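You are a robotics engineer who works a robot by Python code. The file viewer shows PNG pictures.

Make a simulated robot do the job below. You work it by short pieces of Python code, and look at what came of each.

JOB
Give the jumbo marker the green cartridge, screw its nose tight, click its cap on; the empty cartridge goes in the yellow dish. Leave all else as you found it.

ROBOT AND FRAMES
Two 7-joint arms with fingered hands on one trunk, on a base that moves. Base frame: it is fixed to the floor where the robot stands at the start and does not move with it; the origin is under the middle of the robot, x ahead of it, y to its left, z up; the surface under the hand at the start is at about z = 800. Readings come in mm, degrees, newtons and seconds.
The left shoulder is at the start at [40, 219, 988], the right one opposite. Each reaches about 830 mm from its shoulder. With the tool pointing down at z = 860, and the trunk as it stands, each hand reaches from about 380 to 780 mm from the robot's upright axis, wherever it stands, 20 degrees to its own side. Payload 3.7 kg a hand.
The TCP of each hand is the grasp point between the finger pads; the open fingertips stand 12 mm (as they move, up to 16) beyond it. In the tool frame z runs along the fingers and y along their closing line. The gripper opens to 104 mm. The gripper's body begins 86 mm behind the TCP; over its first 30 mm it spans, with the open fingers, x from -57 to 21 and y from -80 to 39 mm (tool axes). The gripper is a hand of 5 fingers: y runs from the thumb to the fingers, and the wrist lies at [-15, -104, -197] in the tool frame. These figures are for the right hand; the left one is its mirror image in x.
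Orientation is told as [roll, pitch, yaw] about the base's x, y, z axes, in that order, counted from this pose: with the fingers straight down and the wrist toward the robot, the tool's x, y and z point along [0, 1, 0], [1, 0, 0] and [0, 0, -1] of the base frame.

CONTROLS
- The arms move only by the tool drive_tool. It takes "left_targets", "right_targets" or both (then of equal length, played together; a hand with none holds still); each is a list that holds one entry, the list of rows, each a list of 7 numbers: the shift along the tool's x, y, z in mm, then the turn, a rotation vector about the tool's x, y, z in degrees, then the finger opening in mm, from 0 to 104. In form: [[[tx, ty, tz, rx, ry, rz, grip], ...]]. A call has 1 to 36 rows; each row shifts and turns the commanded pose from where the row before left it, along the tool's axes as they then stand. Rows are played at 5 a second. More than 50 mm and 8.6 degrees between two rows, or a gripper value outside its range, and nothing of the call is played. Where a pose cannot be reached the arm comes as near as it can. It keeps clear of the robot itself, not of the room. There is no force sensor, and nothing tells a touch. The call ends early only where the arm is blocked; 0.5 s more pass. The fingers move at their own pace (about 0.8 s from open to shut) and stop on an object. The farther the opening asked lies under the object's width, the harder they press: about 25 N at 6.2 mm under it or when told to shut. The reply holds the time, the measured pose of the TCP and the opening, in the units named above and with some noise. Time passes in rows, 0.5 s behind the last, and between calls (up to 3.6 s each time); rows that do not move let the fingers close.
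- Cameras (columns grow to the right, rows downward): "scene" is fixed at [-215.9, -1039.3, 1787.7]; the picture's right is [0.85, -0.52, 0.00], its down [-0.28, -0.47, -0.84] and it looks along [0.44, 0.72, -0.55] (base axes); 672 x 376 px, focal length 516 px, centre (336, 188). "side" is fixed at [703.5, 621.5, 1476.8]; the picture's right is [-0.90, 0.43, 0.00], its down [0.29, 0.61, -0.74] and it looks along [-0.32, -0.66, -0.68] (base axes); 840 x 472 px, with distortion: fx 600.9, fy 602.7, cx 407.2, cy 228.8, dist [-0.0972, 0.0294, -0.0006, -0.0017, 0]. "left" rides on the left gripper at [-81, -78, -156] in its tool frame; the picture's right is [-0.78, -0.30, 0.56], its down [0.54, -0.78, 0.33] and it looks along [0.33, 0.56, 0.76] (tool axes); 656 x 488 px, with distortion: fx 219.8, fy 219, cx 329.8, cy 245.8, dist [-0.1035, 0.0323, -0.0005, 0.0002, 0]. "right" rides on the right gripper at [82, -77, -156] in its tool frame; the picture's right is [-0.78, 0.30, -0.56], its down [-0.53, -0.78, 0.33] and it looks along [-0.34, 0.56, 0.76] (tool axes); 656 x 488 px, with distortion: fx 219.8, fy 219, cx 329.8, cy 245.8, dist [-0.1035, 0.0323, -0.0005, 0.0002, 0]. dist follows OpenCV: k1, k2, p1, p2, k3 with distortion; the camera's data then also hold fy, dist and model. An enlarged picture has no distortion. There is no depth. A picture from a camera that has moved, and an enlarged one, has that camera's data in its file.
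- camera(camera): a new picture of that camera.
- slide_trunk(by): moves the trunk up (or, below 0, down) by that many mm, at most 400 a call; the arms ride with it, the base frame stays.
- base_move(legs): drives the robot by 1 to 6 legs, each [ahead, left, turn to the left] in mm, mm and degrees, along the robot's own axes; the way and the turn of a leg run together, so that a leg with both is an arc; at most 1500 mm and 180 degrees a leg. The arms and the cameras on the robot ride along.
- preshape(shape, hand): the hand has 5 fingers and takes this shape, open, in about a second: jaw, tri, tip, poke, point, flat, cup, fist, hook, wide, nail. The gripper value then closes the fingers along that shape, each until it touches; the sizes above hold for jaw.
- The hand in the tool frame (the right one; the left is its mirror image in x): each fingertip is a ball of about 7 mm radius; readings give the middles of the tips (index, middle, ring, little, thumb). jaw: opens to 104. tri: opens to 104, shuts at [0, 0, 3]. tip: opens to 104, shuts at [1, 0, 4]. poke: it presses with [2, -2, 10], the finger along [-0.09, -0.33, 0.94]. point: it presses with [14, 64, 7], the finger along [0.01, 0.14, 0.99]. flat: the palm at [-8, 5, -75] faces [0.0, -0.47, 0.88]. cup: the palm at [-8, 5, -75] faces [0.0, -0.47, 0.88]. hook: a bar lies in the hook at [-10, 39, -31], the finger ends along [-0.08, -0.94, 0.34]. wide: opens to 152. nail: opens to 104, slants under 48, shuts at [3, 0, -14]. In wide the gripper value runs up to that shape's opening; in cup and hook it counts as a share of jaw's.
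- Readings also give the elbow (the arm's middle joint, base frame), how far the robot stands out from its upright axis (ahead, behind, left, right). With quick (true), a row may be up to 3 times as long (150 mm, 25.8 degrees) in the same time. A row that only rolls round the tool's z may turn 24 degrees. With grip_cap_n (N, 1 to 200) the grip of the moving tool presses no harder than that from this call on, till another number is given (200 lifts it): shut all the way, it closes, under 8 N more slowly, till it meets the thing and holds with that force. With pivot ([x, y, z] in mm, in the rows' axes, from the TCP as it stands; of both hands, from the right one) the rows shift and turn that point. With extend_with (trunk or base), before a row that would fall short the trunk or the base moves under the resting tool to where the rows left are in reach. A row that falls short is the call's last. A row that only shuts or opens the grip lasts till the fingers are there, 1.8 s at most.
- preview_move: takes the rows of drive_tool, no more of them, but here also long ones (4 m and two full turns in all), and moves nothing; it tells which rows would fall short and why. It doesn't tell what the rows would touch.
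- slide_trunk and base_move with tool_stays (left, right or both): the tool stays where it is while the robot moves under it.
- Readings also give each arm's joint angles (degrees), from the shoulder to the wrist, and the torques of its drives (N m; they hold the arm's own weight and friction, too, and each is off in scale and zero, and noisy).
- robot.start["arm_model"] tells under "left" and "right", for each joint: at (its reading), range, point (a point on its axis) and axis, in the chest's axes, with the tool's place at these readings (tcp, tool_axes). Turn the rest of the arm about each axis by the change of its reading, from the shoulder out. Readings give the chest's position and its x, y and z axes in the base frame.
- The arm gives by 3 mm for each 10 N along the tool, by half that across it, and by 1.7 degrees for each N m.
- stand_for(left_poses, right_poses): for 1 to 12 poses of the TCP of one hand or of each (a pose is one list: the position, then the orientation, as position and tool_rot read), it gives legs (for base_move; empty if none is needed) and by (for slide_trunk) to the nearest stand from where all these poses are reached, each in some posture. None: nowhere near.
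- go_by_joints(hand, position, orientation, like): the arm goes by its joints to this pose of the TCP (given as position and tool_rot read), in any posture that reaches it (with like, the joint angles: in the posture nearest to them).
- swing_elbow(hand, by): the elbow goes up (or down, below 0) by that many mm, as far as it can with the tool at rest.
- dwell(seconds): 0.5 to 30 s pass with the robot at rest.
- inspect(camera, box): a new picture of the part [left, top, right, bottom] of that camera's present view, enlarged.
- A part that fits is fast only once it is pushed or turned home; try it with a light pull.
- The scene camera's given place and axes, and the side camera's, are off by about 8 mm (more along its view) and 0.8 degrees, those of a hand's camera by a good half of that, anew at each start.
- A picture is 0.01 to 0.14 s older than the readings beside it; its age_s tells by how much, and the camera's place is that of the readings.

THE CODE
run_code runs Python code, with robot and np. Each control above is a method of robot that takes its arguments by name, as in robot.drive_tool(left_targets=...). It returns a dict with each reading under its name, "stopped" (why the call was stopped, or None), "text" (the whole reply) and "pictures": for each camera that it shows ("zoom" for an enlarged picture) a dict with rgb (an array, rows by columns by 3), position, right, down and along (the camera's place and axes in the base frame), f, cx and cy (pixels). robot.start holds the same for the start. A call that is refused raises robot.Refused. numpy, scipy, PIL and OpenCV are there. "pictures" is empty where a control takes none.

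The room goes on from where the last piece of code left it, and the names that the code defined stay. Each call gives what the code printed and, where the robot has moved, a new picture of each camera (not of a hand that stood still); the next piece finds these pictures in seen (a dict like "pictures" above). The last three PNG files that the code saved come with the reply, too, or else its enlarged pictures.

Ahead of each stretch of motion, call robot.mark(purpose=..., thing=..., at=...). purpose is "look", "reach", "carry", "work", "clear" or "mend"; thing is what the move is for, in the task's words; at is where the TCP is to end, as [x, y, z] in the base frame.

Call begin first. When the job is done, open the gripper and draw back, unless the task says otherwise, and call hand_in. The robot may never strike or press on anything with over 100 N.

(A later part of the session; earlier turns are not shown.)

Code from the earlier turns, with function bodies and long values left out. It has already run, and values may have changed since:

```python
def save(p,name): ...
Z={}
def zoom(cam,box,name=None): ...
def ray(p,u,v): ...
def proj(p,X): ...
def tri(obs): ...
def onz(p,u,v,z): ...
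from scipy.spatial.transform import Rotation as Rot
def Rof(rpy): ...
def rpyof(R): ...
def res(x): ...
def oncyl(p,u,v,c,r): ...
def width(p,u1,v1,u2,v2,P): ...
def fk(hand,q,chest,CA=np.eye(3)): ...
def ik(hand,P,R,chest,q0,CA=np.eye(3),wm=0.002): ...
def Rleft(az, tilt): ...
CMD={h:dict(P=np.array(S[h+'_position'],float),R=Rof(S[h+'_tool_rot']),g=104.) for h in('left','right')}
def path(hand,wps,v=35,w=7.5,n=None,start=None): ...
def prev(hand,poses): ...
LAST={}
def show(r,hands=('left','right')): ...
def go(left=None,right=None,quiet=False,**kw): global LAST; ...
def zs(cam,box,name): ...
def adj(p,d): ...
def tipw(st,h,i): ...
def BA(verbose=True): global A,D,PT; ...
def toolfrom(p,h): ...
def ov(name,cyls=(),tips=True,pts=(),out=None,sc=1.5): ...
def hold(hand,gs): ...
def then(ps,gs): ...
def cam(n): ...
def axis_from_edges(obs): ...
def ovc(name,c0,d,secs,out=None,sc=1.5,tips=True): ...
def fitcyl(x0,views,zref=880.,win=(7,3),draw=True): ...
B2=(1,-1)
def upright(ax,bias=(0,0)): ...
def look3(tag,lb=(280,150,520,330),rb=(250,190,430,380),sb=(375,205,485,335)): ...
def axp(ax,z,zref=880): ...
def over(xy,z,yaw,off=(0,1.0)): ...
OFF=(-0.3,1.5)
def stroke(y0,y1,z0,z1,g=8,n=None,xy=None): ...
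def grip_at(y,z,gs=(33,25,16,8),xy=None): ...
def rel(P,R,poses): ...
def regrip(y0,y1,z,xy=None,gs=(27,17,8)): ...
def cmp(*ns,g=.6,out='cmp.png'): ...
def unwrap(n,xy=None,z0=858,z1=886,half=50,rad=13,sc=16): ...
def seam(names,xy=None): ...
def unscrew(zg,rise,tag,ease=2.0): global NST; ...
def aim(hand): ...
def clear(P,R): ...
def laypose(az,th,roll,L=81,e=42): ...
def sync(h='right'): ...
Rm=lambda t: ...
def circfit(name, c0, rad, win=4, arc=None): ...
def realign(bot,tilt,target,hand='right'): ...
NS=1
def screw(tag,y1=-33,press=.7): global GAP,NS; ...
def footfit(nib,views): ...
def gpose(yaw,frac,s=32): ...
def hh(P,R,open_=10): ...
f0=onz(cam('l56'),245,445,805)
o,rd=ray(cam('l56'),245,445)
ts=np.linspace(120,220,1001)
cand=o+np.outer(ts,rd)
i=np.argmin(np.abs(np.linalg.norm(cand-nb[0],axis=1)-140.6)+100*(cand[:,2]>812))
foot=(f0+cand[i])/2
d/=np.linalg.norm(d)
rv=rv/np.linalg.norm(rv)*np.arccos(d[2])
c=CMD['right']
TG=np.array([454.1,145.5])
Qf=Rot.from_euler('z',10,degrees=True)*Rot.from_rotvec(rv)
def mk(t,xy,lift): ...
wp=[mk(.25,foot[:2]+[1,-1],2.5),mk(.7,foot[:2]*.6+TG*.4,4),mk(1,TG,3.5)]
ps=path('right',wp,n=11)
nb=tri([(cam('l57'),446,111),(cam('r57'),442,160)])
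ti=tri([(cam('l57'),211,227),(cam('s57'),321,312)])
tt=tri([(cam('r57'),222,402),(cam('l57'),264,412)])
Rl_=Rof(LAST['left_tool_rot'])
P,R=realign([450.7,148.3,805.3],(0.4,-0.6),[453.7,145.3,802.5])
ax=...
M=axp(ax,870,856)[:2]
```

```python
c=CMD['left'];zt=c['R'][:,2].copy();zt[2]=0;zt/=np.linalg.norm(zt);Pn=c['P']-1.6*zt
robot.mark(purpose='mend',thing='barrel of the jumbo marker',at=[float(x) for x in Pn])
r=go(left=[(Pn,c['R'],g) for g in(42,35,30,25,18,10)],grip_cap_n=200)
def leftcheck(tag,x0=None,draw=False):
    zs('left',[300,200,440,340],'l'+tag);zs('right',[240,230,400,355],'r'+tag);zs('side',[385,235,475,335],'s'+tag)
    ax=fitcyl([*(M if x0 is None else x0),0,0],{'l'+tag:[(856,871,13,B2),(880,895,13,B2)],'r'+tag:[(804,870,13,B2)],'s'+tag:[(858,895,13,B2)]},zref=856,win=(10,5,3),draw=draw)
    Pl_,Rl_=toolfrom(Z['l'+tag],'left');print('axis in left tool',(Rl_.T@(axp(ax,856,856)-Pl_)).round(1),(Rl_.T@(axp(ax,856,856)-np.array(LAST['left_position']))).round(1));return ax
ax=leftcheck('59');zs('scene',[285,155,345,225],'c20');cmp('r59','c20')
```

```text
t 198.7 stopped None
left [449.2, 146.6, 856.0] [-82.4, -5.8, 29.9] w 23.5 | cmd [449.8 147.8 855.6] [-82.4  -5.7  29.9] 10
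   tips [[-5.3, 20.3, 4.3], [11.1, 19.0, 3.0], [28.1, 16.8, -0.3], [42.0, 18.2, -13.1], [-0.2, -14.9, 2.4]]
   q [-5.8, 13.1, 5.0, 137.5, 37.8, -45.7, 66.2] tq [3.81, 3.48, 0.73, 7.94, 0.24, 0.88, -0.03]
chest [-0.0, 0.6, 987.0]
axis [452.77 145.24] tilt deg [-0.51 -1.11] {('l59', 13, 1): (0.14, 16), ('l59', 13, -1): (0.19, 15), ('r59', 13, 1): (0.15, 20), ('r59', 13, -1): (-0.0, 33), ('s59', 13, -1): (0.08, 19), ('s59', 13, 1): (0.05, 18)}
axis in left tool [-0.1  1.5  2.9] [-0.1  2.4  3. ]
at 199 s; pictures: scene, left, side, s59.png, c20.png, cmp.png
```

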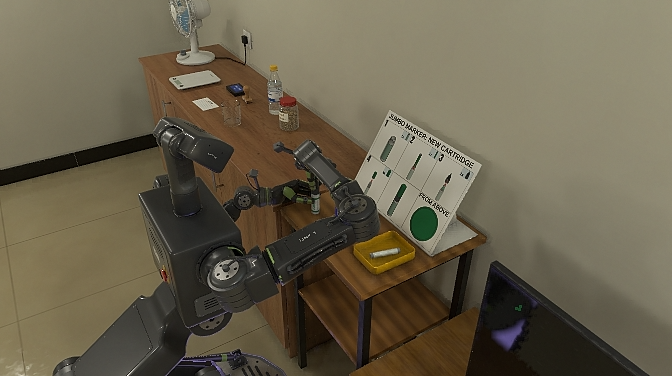

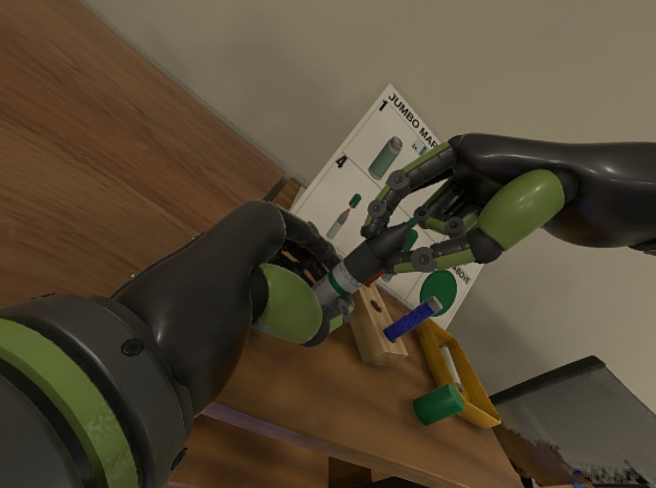

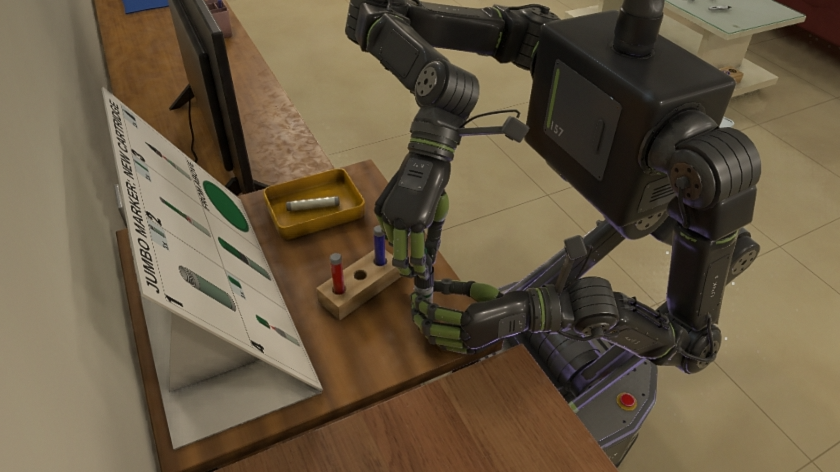

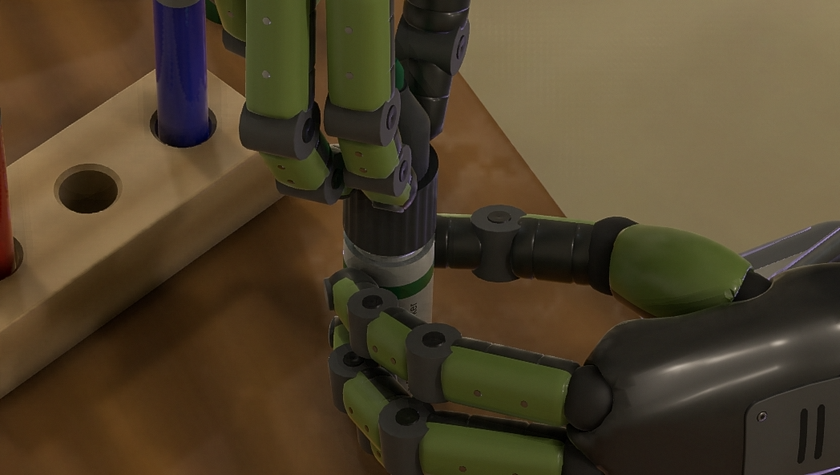

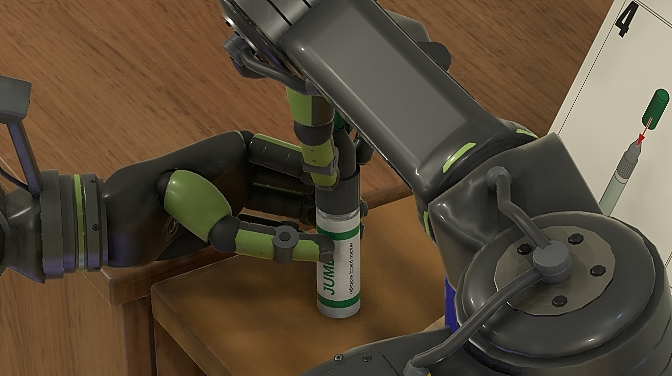

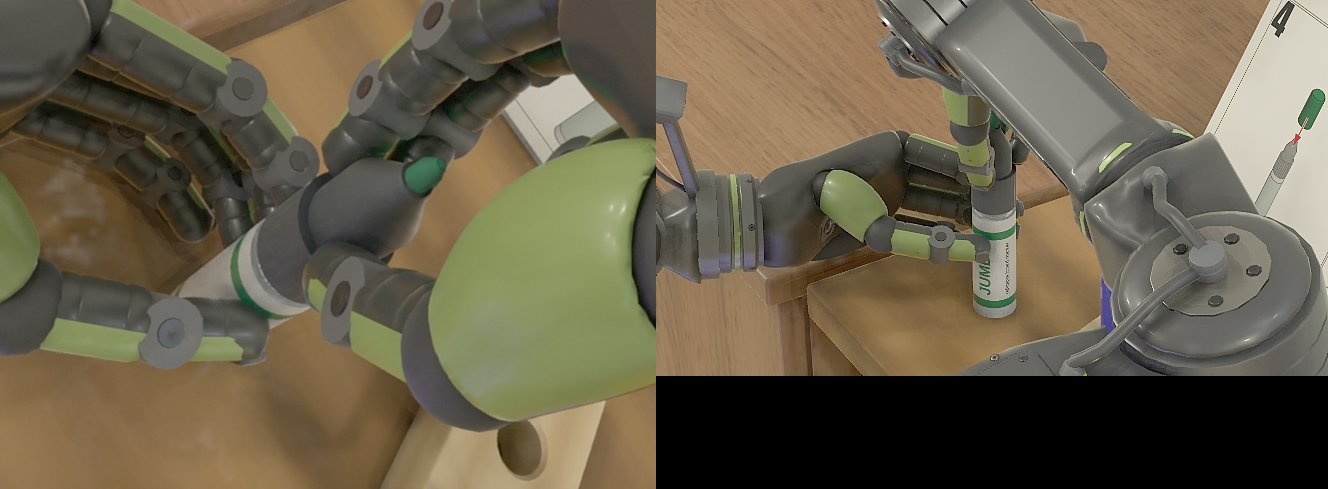

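```python
M=axp(ax,890,856)[:2].copy();print(M);GAP=4.8
c=CMD['right']
ps=hold('right',[22,32,40])+path('right',[(np.r_[M+[-.5,-1.5],904],Rof([2,-2,54]),42),over(M+[0,-.9],890+GAP,66,OFF)+(38,)],start=dict(c,g=40))
robot.mark(purpose='reach',thing='nose of the jumbo marker',at=[float(M[0]),float(M[1]),895])
r=go(right=ps,grip_cap_n=200);show(r,('left',))
zs('left',[320,200,440,300],'l60');zs('right',[260,230,400,345],'r60');zs('scene',[290,160,345,220],'c21')
def ring(n):
    a=Z[n]['rgb'].astype(float);m=(a[...,1]>a[...,0]*1.8+8)&(a[...,1]>a[...,2]*1.15);m[:290]=0;m[:,200:]=0;yy,xx=np.nonzero(m);return round(xx.mean(),1),round(yy.mean(),1),len(xx)
for n in('l13','l16','l22','l26','l29','l31','l46','l49','l50','l51','l60'): print(n,ring(n))
```

```text
[452.46916545 144.58152304]
t 202.0 stopped None
right [450.6, 141.2, 895.4] [0.1, 0.2, 66.1] w 37.2 | cmd [451.6 142.4 894.8] [ 0.  0. 66.] 38.0
   tips [[9.2, 26.3, 4.3], [-8.7, 25.7, 2.6], [-24.8, -7.1, -55.3], [-35.7, -8.2, -60.8], [0.6, -25.7, 2.8]]
   q [100.3, 7.7, -83.5, 86.2, -89.4, 62.6, -164.6] tq [12.34, 2.08, 7.47, -1.21, -0.11, -0.76, 0.13]
chest [0.2, 0.6, 986.9]
t 202.0 stopped None
left [449.5, 146.5, 855.8] [-82.4, -5.6, 29.9] w 22.9 | cmd [449.8 147.8 855.6] [-82.4  -5.7  29.9] 10
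   tips [[-6.3, 19.7, 4.1], [11.1, 19.0, 3.0], [27.0, 16.9, 0.6], [42.0, 18.2, -13.1], [-0.2, -14.9, 2.4]]
   q [-5.8, 13.1, 5.0, 137.5, 37.7, -45.8, 66.3] tq [4.22, 2.94, 0.45, 8.06, 0.21, 0.88, -0.08]
chest [0.2, 0.6, 986.9]
l13 (np.float64(97.1), np.float64(412.9), 3575)
l16 (np.float64(102.6), np.float64(411.3), 3901)
l22 (np.float64(97.3), np.float64(413.0), 3766)
l26 (np.float64(99.1), np.float64(409.7), 4111)
l29 (np.float64(97.2), np.float64(408.1), 4156)
l31 (np.float64(92.4), np.float64(411.0), 3888)
l46 (np.float64(114.3), np.float64(385.8), 5056)
l49 (np.float64(92.6), np.float64(408.4), 3978)
l50 (np.float64(91.9), np.float64(409.6), 3903)
l51 (np.float64(92.5), np.float64(409.7), 4019)
l60 (np.float64(115.2), np.float64(410.2), 3683)
at 202 s; pictures: scene, right, side, l60.png, r60.png, c21.png
```

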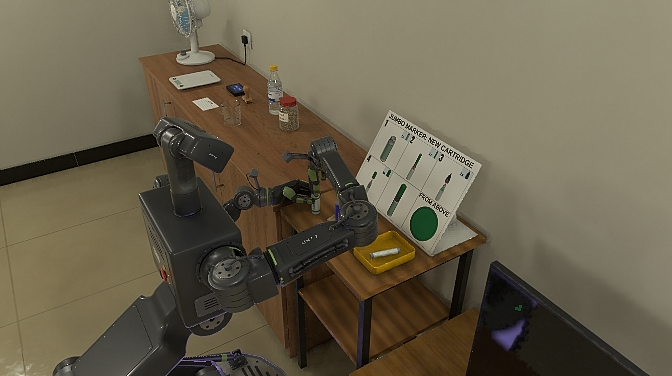

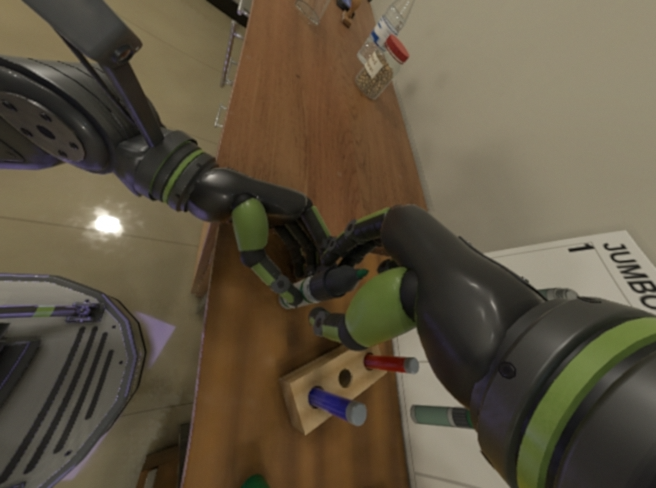

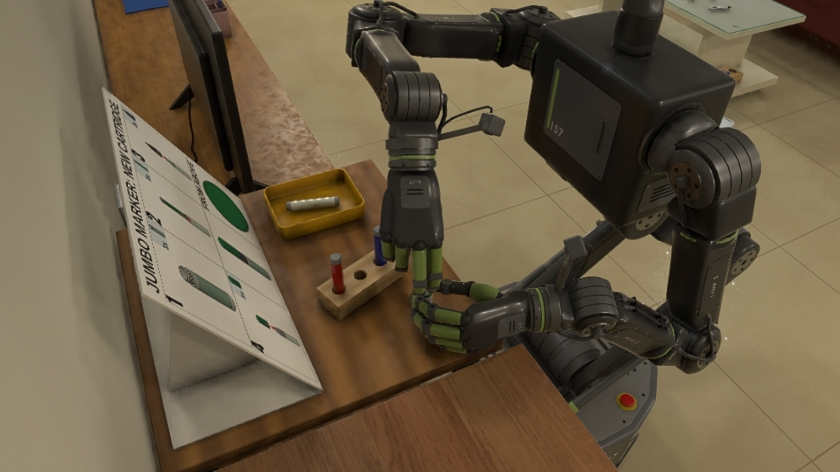

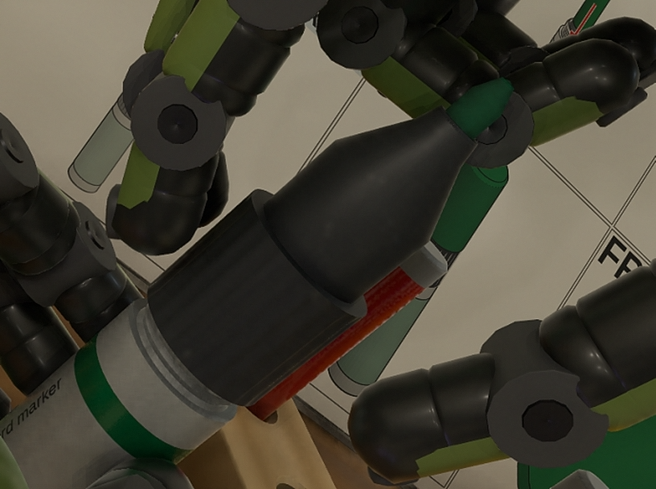

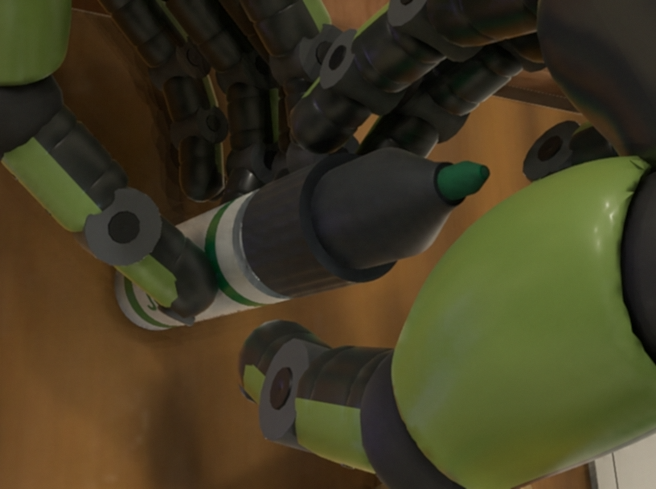

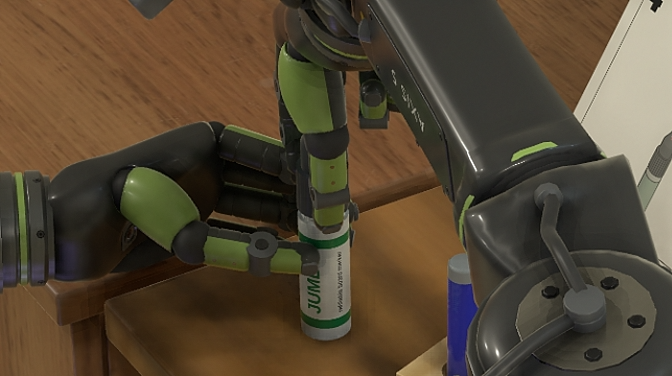

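```python
sync()
c=CMD['right'];P=c['P']+[1.6,2.0,0];R=c['R']
robot.mark(purpose='reach',thing='nose of the jumbo marker',at=[float(x) for x in P])
r=go(right=[(P,R,g) for g in(33,26,17,8)])
c=CMD['left'];Pn=c['P']+2.4*zt
robot.mark(purpose='mend',thing='barrel of the jumbo marker',at=[float(x) for x in Pn])
r=go(left=[(c['P'],c['R'],32),(Pn,c['R'],32),(Pn,c['R'],32),(Pn,c['R'],26),(Pn,c['R'],18),(Pn,c['R'],10)])
zs('left',[320,200,440,300],'l61');zs('right',[260,230,400,345],'r61');zs('scene',[290,160,345,220],'c22');print(ring('l61'))
```

```text
aim [452.05 141.89 894.59] tracked [451.58 142.43 894.8 ] read [450.6, 141.2, 895.4]
t 204.0 stopped None
right [453.3, 144.0, 894.4] [0.1, 0.1, 65.9] w 20.7 | cmd [453.7 143.9 894.6] [ 0.  0. 66.] 8
   tips [[8.8, 17.6, 3.9], [-9.6, 16.3, 2.7], [-25.0, -6.8, -61.9], [-35.3, -7.2, -68.4], [1.3, -16.0, 2.0]]
   q [100.3, 7.3, -83.5, 85.4, -89.4, 62.6, -164.9] tq [12.32, 2.1, 7.05, -1.29, -0.16, -0.62, 0.14]
chest [0.2, 0.7, 986.9]
t 206.5 stopped None
left [450.4, 143.7, 854.5] [-82.4, -5.7, 30.2] w 23.8 | cmd [451.1 145.7 855.6] [-82.4  -5.7  29.9] 10
   tips [[-6.7, 19.2, 3.4], [10.9, 17.6, 3.3], [28.2, 17.1, -0.6], [42.4, 16.4, -12.9], [-0.9, -14.8, 2.5]]
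   q [-5.5, 12.7, 4.5, 137.4, 37.2, -45.7, 66.1] tq [4.29, 3.31, 1.39, 8.23, 0.22, 1.05, 0.0]
chest [0.3, 0.7, 986.9]
(np.float64(108.1), np.float64(406.8), 4175)
at 207 s; pictures: scene, right, side, l61.png, r61.png, c22.png
```

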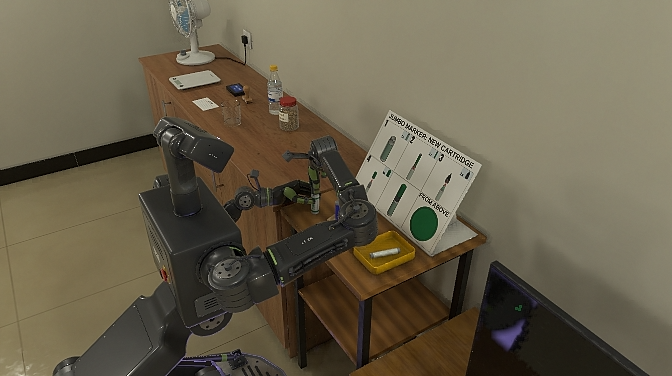

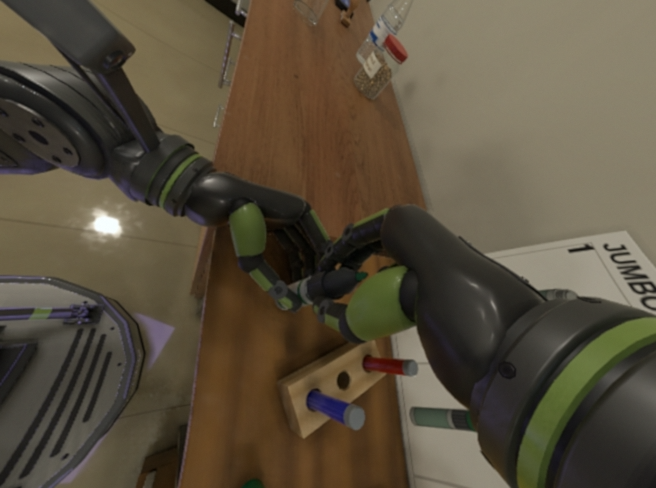

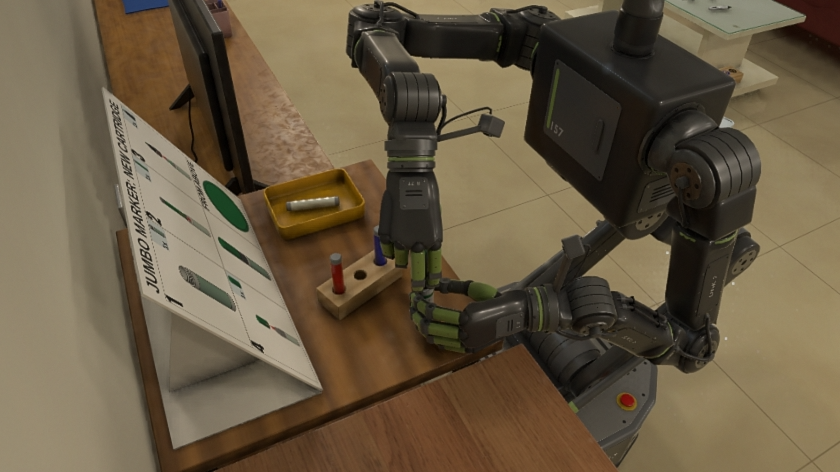

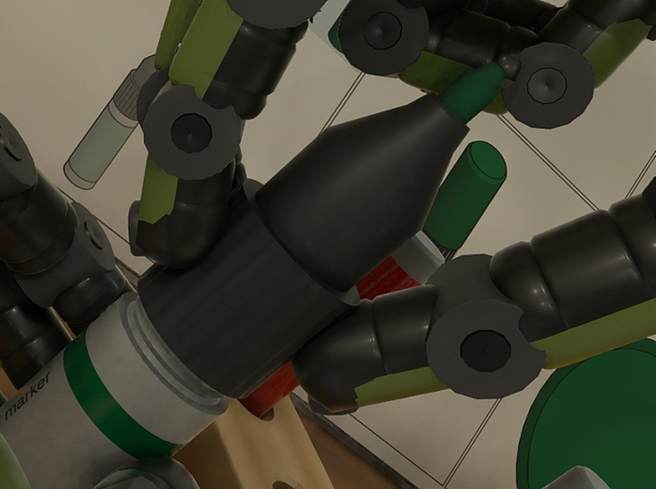

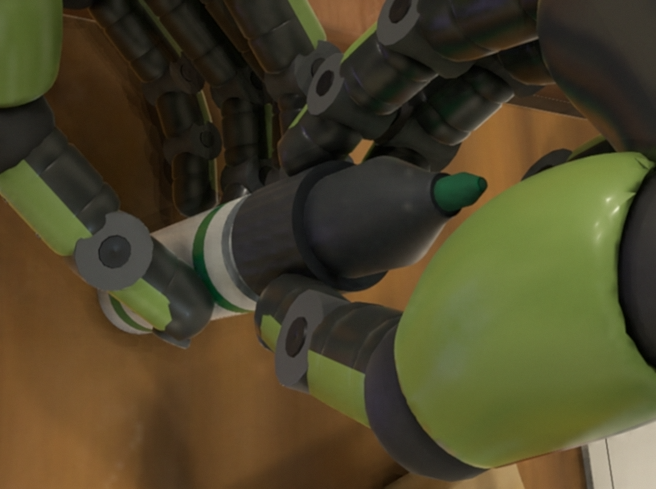

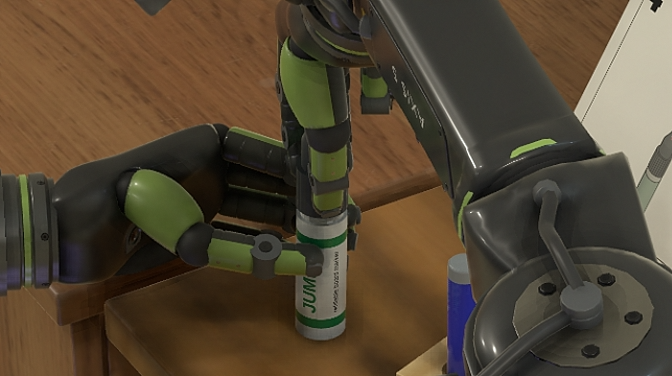

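```python
ax=fitcyl([452,145,0,0],{'l61':[(856,871,13,B2),(880,886,13,B2),(903,913,10.5,B2)],'r61':[(804,870,13,B2),(903,913,10.5,B2)],'c22':[(806,870,13,B2)]},zref=890,win=(10,5,3),draw=False)
c=CMD['right'];a=(c['P']+c['R']@np.array([*OFF,0]))[:2];print('axis by right aim',a)
M=ax[:2].copy();b=M+[0.3,.6]
def cw(a,b,z,dz,y0=66,y1=-33):
    n=int(np.ceil(abs(y0-y1)/8.3))+1;sp=np.ones(n);sp[0]=sp[-1]=.5;u=np.cumsum(sp)/sp.sum()
    return [over(a+(b-a)*t,z-dz*t,y0+(y1-y0)*t,OFF)+(8,) for t in u]
def report(r,tag):
    zs('left',[320,200,440,300],'l'+tag)
    try: rg_=ring('l'+tag)
    except Exception: rg_=(0,0,0)
    print(NS,'R',r['right_position'],r['right_tool_rot'][2],r['right_width'],CMD['right']['P'].round(1),r['right_joint torques'],'L',r['left_position'],r['left_width'],r['left_joint torques'],'ring',[float(x) for x in rg_]);return rg_
robot.mark(purpose='work',thing='nose of the jumbo marker',at=[float(M[0]),float(M[1]),893.6])
r=go(right=cw(a,b,894.6,1.0),quiet=True);NS=3;GAP=4.25;report(r,'62');seam(['l61','l62'])
```

```text
axis [453.56 144.87] tilt deg [ 2.52 -0.18] {('l61', 13, 1): (-0.28, 8), ('l61', 13, -1): (0.31, 7), ('l61', 10.5, 1): (0.1, 6), ('l61', 10.5, -1): (0.11, 6), ('r61', 13, 1): (0.1, 22), ('r61', 13, -1): (-0.06, 26), ('r61', 10.5, -1): (-0.39, 6), ('r61', 10.5, 1): (0.7, 2), ('c22', 13, 1): (-0.16, 32), ('c22', 13, -1): (0.08, 27)}
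axis by right aim [454.53642795 145.13719517]
3 R [452.5, 147.4, 894.0] -33.4 18.6 [452.8 146.5 893.6] [10.17, 6.01, 3.5, -2.73, -0.45, 0.57, 0.14] L [450.4, 143.3, 854.8] 22.8 [4.43, 2.41, 1.4, 8.4, 0.18, 1.05, 0.03] ring [106.4, 404.0, 4251.0]
l61 ring top 865.5 white top above ring 8.19
l62 ring top 865.88 white top above ring 8.25
at 210 s; pictures: scene, right, side, l62.png, seam.png
```

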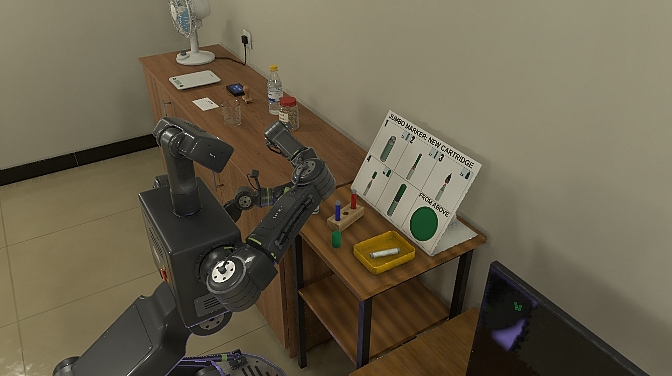

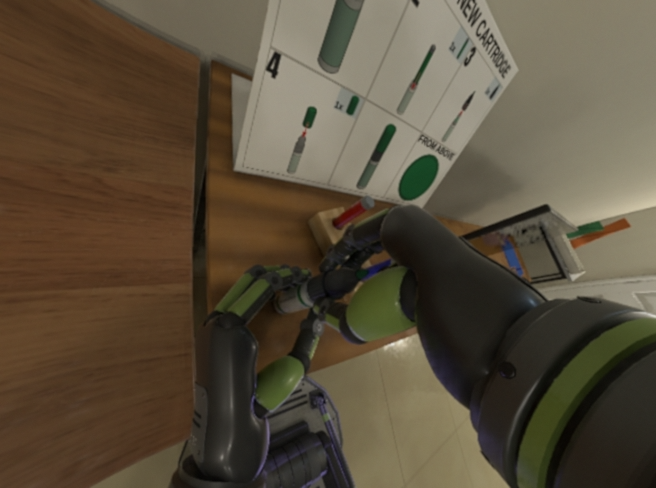

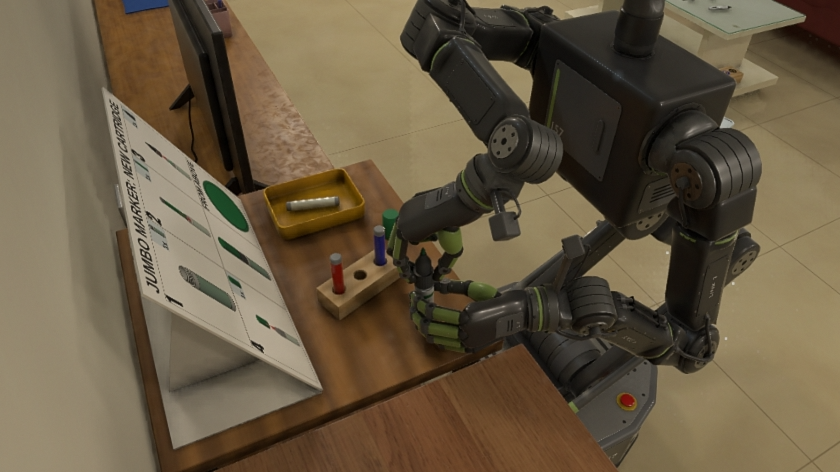

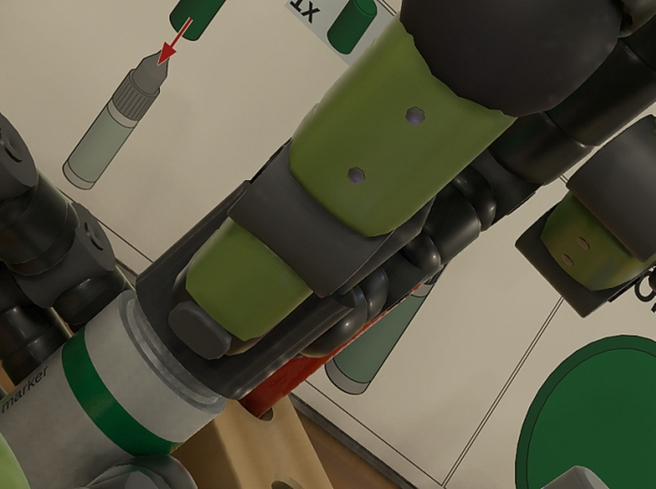

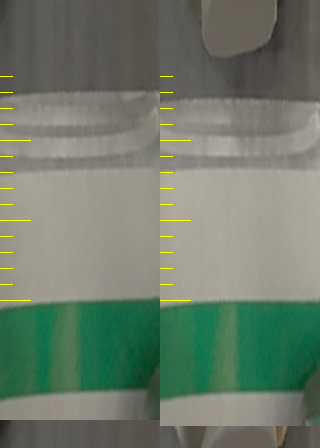

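```python
def back(z,xy,y1=66):
    c=CMD['right'];y0=rpyof(c['R'])[2];ps=[(c['P'],c['R'],40)];mid=np.r_[xy,z]
    ps.append((mid,Rof([0,0,y0+5]),46))
    for y in np.linspace(y0+5,y1-7,7)[1:]: ps.append((mid,Rof([0,0,y]),46))
    ps.append(over(xy,z,y1-2,OFF)+(41,));ps.append(over(xy,z,y1,OFF)+(34,))
    return ps+[over(xy,z,y1,OFF)+(g,) for g in(26,17,8)]
def screw(tag,y1=-33,press=.3):
    global GAP,NS
    z=890+GAP;a=M+[0.1,-.5];b=M+[0.3,.2]
    r=go(right=back(z,a)+cw(a,b,z,.55+press,66,y1),quiet=True);GAP=max(0,GAP-.55);NS+=1
    g=report(r,tag);return r,g
M=np.array([452.8,144.8])
r,g=screw('63');seam(['l62','l63']);zs('right',[260,230,400,345],'r63');
```

```text
4 R [449.8, 146.7, 893.8] -33.4 19.9 [452.  146.1 893.4] [11.34, 7.71, 3.29, -3.24, -0.91, 0.25, 0.28] L [450.8, 143.6, 854.7] 21.4 [4.37, 2.36, 0.49, 9.07, 0.48, 0.87, -0.03] ring [106.0, 405.1, 4161.0]
l62 ring top 866.19 white top above ring 8.25
l63 ring top 866.25 white top above ring 8.12
at 216 s; pictures: scene, side, l63.png, seam.png, r63.png
```

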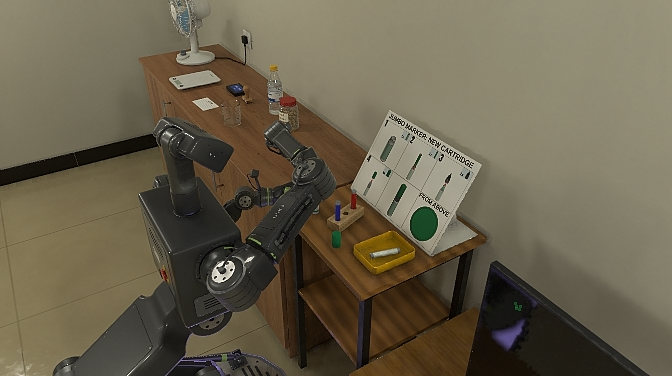

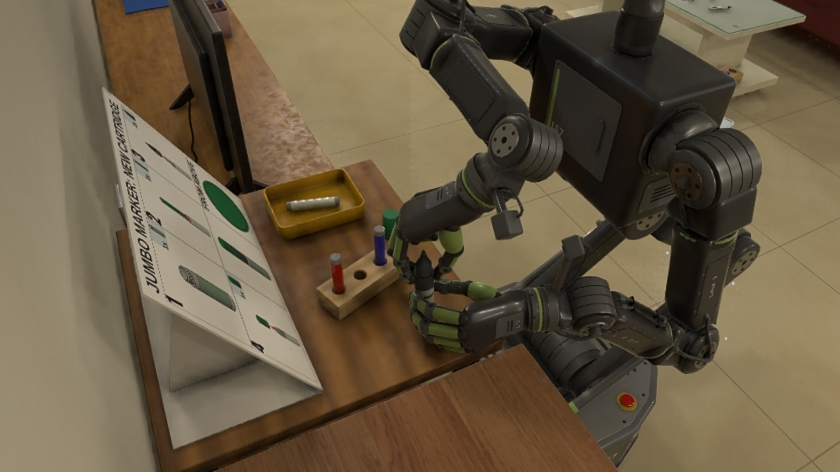

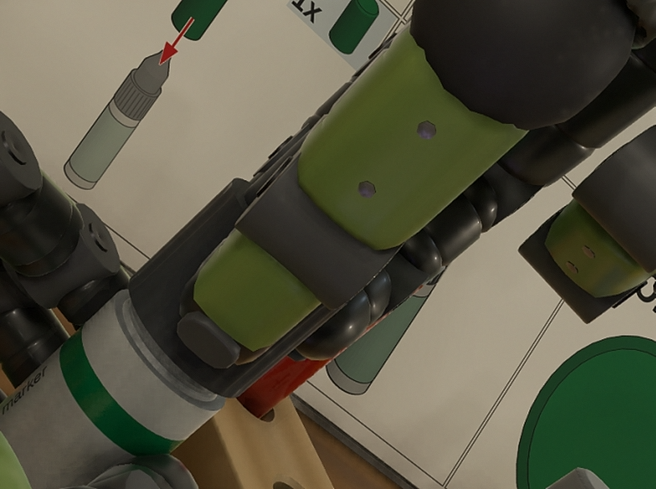

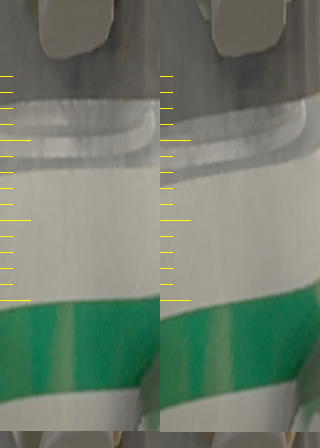

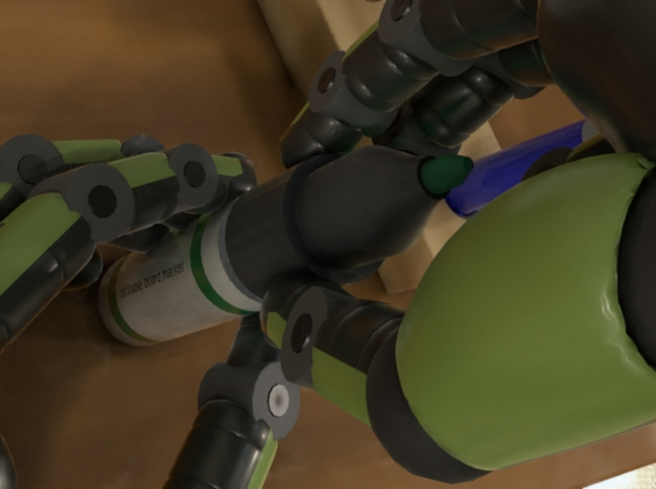

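```python
def screw(tag,y1=-33,press=.3):
    global GAP,NS
    z=890+GAP;a=M+[0.3,-.4];b=M+[1.1,.3]
    r=go(right=back(z,a)+cw(a,b,z,.55+press,66,y1),quiet=True);GAP=max(0,GAP-.55);NS+=1
    g=report(r,tag);return r,g
done=[]
for t in('64','65','66'):
    r,g=screw(t);done.append('l'+t)
    if r['stopped'] or abs(g[0]-107)>5 or r['left_width']<18: break
seam(['l63']+done)
```

```text
5 R [450.3, 146.2, 893.4] -33.2 20.3 [452.8 146.2 892.8] [10.09, 7.09, 3.82, -3.46, -0.93, 0.31, 0.32] L [453.0, 145.4, 855.9] 21.5 [4.05, 2.29, 0.4, 9.15, 0.38, 0.68, -0.07] ring [105.3, 407.0, 4247.0]
6 R [450.4, 146.6, 893.1] -33.3 21.1 [452.8 146.2 892.3] [10.15, 7.84, 3.93, -3.03, -0.97, 0.18, 0.26] L [452.8, 145.3, 855.9] 21.2 [3.06, 3.42, 0.72, 9.43, 0.46, 0.8, -0.07] ring [105.1, 408.0, 4244.0]
7 R [449.8, 146.4, 891.9] -33.3 19.4 [452.8 146.2 891.8] [10.54, 7.13, 3.74, -3.48, -0.95, 0.36, 0.24] L [453.0, 145.5, 855.4] 22.0 [4.28, 2.71, 0.95, 10.01, 0.55, 0.97, -0.03] ring [104.3, 406.4, 4161.0]
l63 ring top 866.25 white top above ring 8.12
l64 ring top 866.38 white top above ring 8.12
l65 ring top 866.19 white top above ring 8.19
l66 ring top 865.75 white top above ring 8.19
at 237 s; pictures: scene, side, l65.png, l66.png, seam.png
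```

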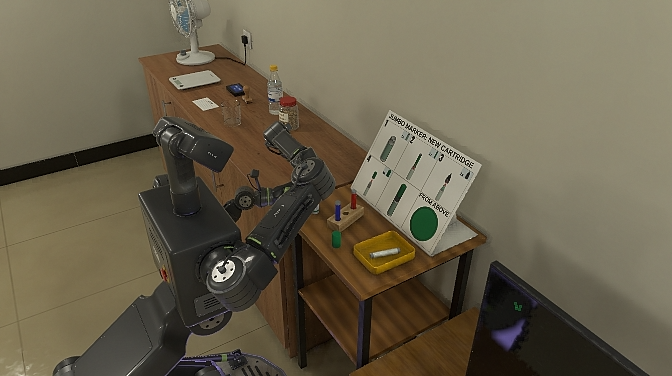

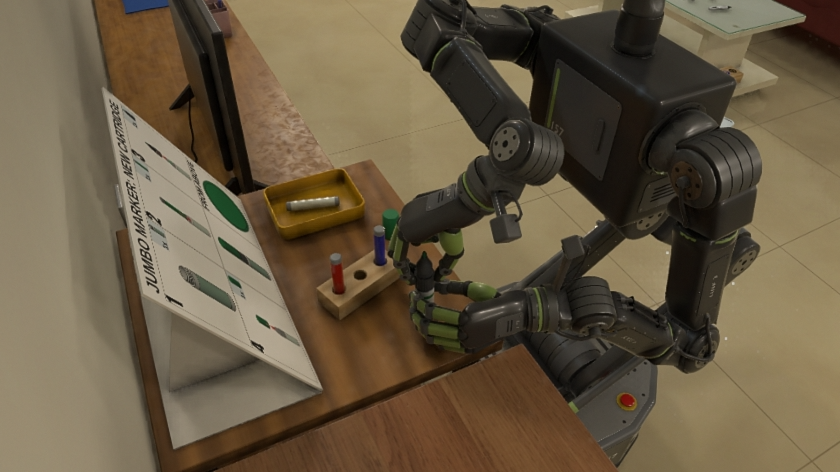

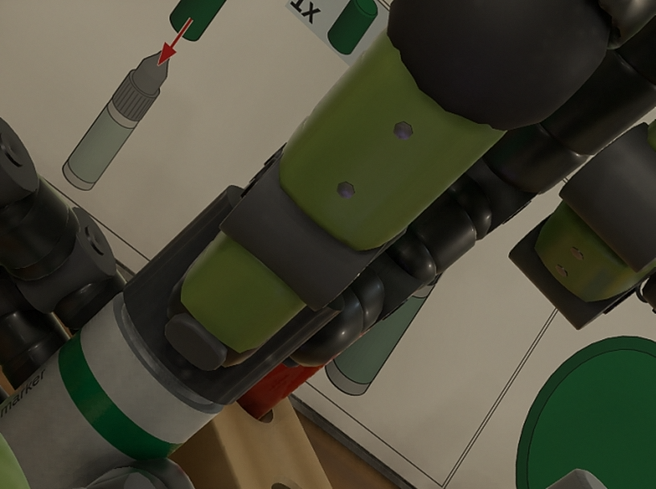

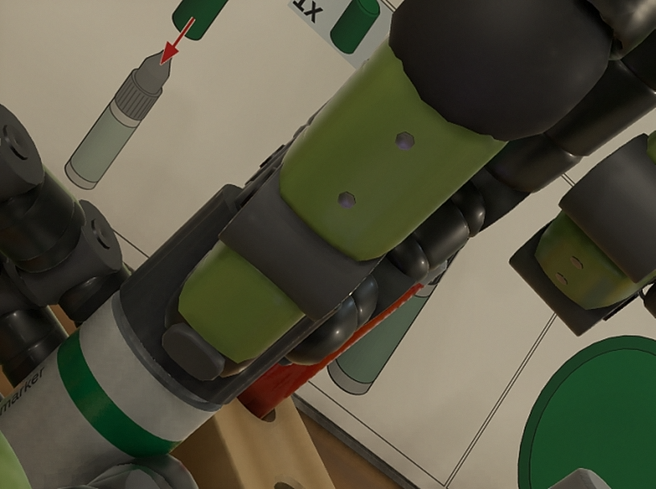

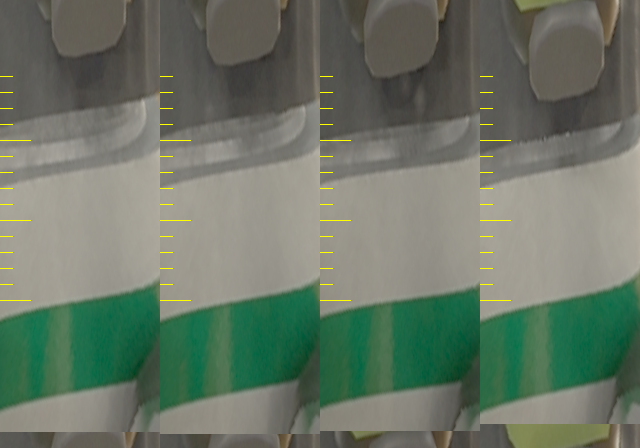

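```python
ax=leftcheck('67')
M=(axp(ax,890,856)[:2]+np.array([452.4,145.]))/2;print(M);GAP=2.0
def screw(tag,y1=-33,press=.2):
    global GAP,NS
    z=890.3+GAP;a=M+[0.1,-.4];b=M+[.5,.1]
    r=go(right=back(z,a)+cw(a,b,z,min(GAP,.55)+press,66,y1),quiet=True);GAP=max(0,GAP-.55);NS+=1
    g=report(r,tag);return r,g
done=[]
for t in('68','69','70'):
    r,g=screw(t);done.append('l'+t)
    if r['stopped'] or abs(g[0]-106)>5.5 or r['left_width']<18: break
seam(['l66']+done)
```

```text
axis [452.89 146.97] tilt deg [-1.64  1.61] {('l67', 13, -1): (0.04, 16), ('l67', 13, 1): (0.05, 15), ('r67', 13, 1): (-0.23, 20), ('r67', 13, -1): (-0.26, 23), ('s67', 13, 1): (-0.15, 16), ('s67', 13, -1): (-0.13, 17)}
axis in left tool [ 1.   1.3 -1.7] [-0.4  0.7 -1.4]
[452.15753198 146.46026143]
8 R [450.7, 147.2, 891.5] -33.1 21.0 [451.6 147.6 891.6] [10.14, 6.92, 3.9, -3.33, -0.69, 0.54, 0.23] L [451.2, 145.5, 856.2] 20.3 [3.0, 3.73, 1.36, 7.84, 0.2, 0.7, -0.05] ring [102.1, 408.4, 4201.0]
9 R [450.8, 146.9, 891.1] -33.3 19.9 [451.6 147.6 891. ] [10.11, 6.26, 3.33, -3.35, -0.81, 0.17, 0.32] L [452.5, 144.5, 854.6] 20.3 [3.85, 3.2, 0.52, 9.69, 0.68, 0.81, -0.04] ring [102.4, 403.9, 4183.0]
10 R [449.9, 147.2, 889.7] -33.4 21.6 [451.6 147.6 890.4] [10.63, 6.67, 3.3, -3.31, -1.09, -0.03, 0.23] L [452.5, 144.5, 854.5] 20.5 [3.81, 3.16, 0.53, 9.4, 0.62, 0.8, -0.06] ring [103.5, 407.1, 4219.0]
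l66 ring top 866.44 white top above ring 8.06
l68 ring top 866.44 white top above ring 8.12
l69 ring top 866.31 white top above ring 8.06
l70 ring top 865.88 white top above ring 8.12
at 259 s; pictures: scene, side, l69.png, l70.png, seam.png
```

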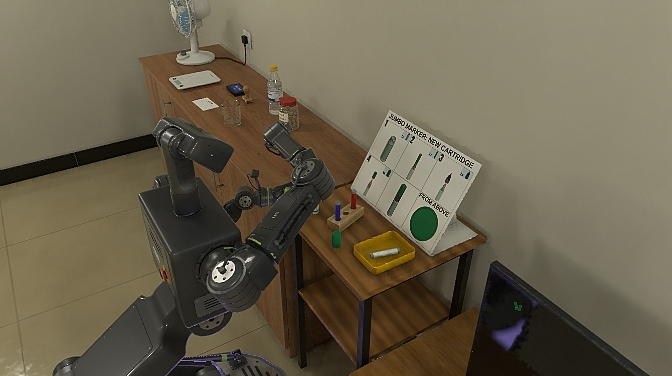

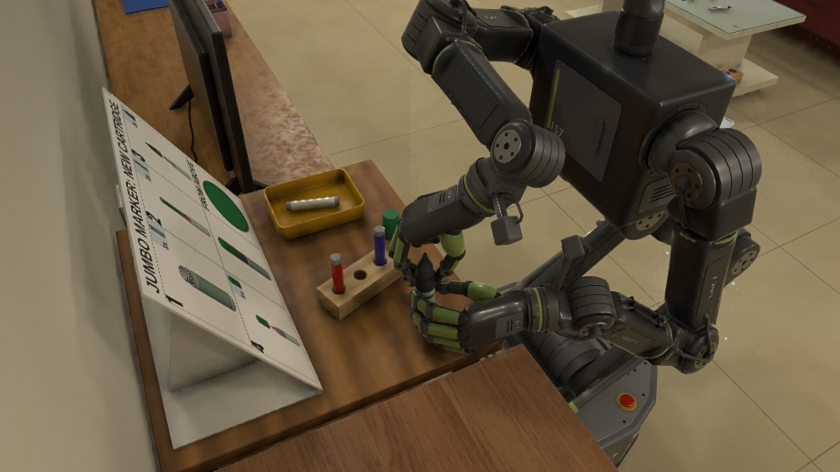

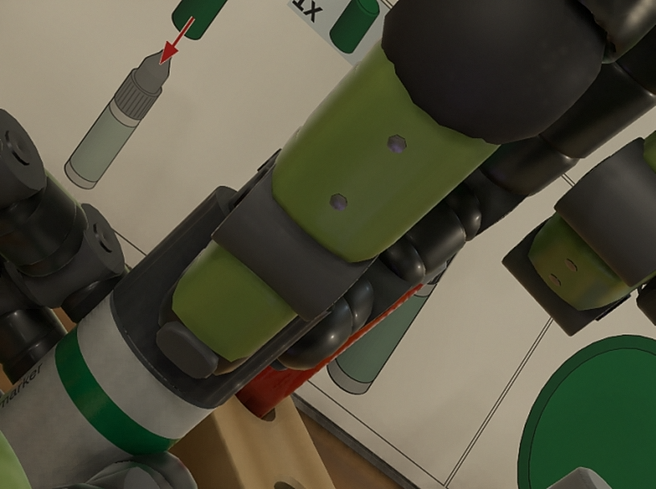

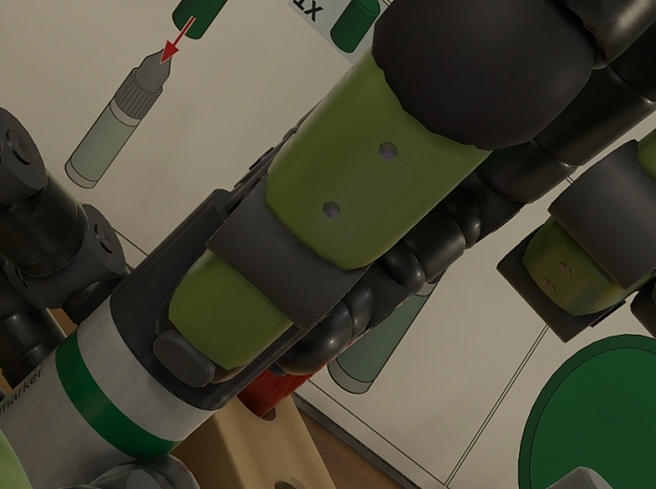

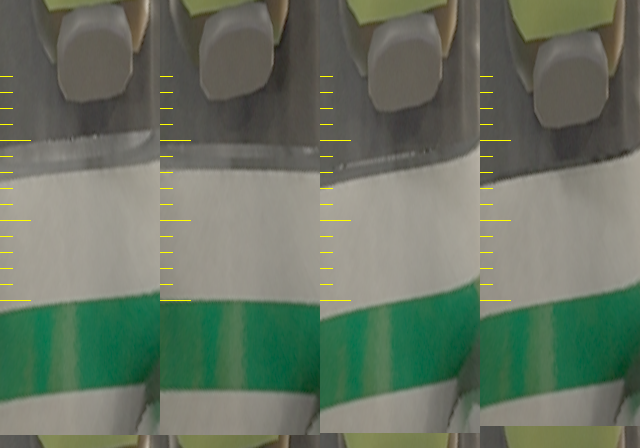

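```python
c=CMD['left'];Pn=c['P']-1.5*zt
robot.mark(purpose='mend',thing='barrel of the jumbo marker',at=[float(x) for x in Pn])
r=go(left=[(c['P'],c['R'],24),(c['P'],c['R'],33),(Pn,c['R'],33),(Pn,c['R'],33)])
ax=leftcheck('71');zs('left',[320,200,440,300],'l72');print(ring('l72'));cmp('r71','s71')
```

```text
t 260.0 stopped None
left [450.2, 147.6, 854.3] [-82.5, -5.7, 30.0] w 33.2 | cmd [450.3 147.  855.6] [-82.4  -5.7  29.9] 33
   tips [[-6.2, 24.4, 4.2], [11.3, 24.6, 3.1], [27.4, 23.4, 0.8], [42.9, 26.0, -13.1], [-0.1, -25.3, 2.9]]
   q [-5.6, 12.9, 4.8, 137.5, 37.5, -45.8, 66.2] tq [4.44, 3.6, 0.55, 8.62, 0.34, 0.85, -0.04]
chest [0.4, 1.6, 987.5]
axis [452.6  145.74] tilt deg [3.73 1.06] {('l71', 13, -1): (-0.11, 11), ('l71', 13, 1): (-0.12, 5), ('r71', 13, 1): (0.06, 27), ('r71', 13, -1): (0.2, 24), ('s71', 13, 1): (0.02, 14), ('s71', 13, -1): (0.01, 14)}
axis in left tool [0.  0.7 1.5] [-1.9  1.3  2.6]
(np.float64(103.4), np.float64(391.2), 4154)
at 260 s; pictures: scene, left, side, s71.png, l72.png, cmp.png
```

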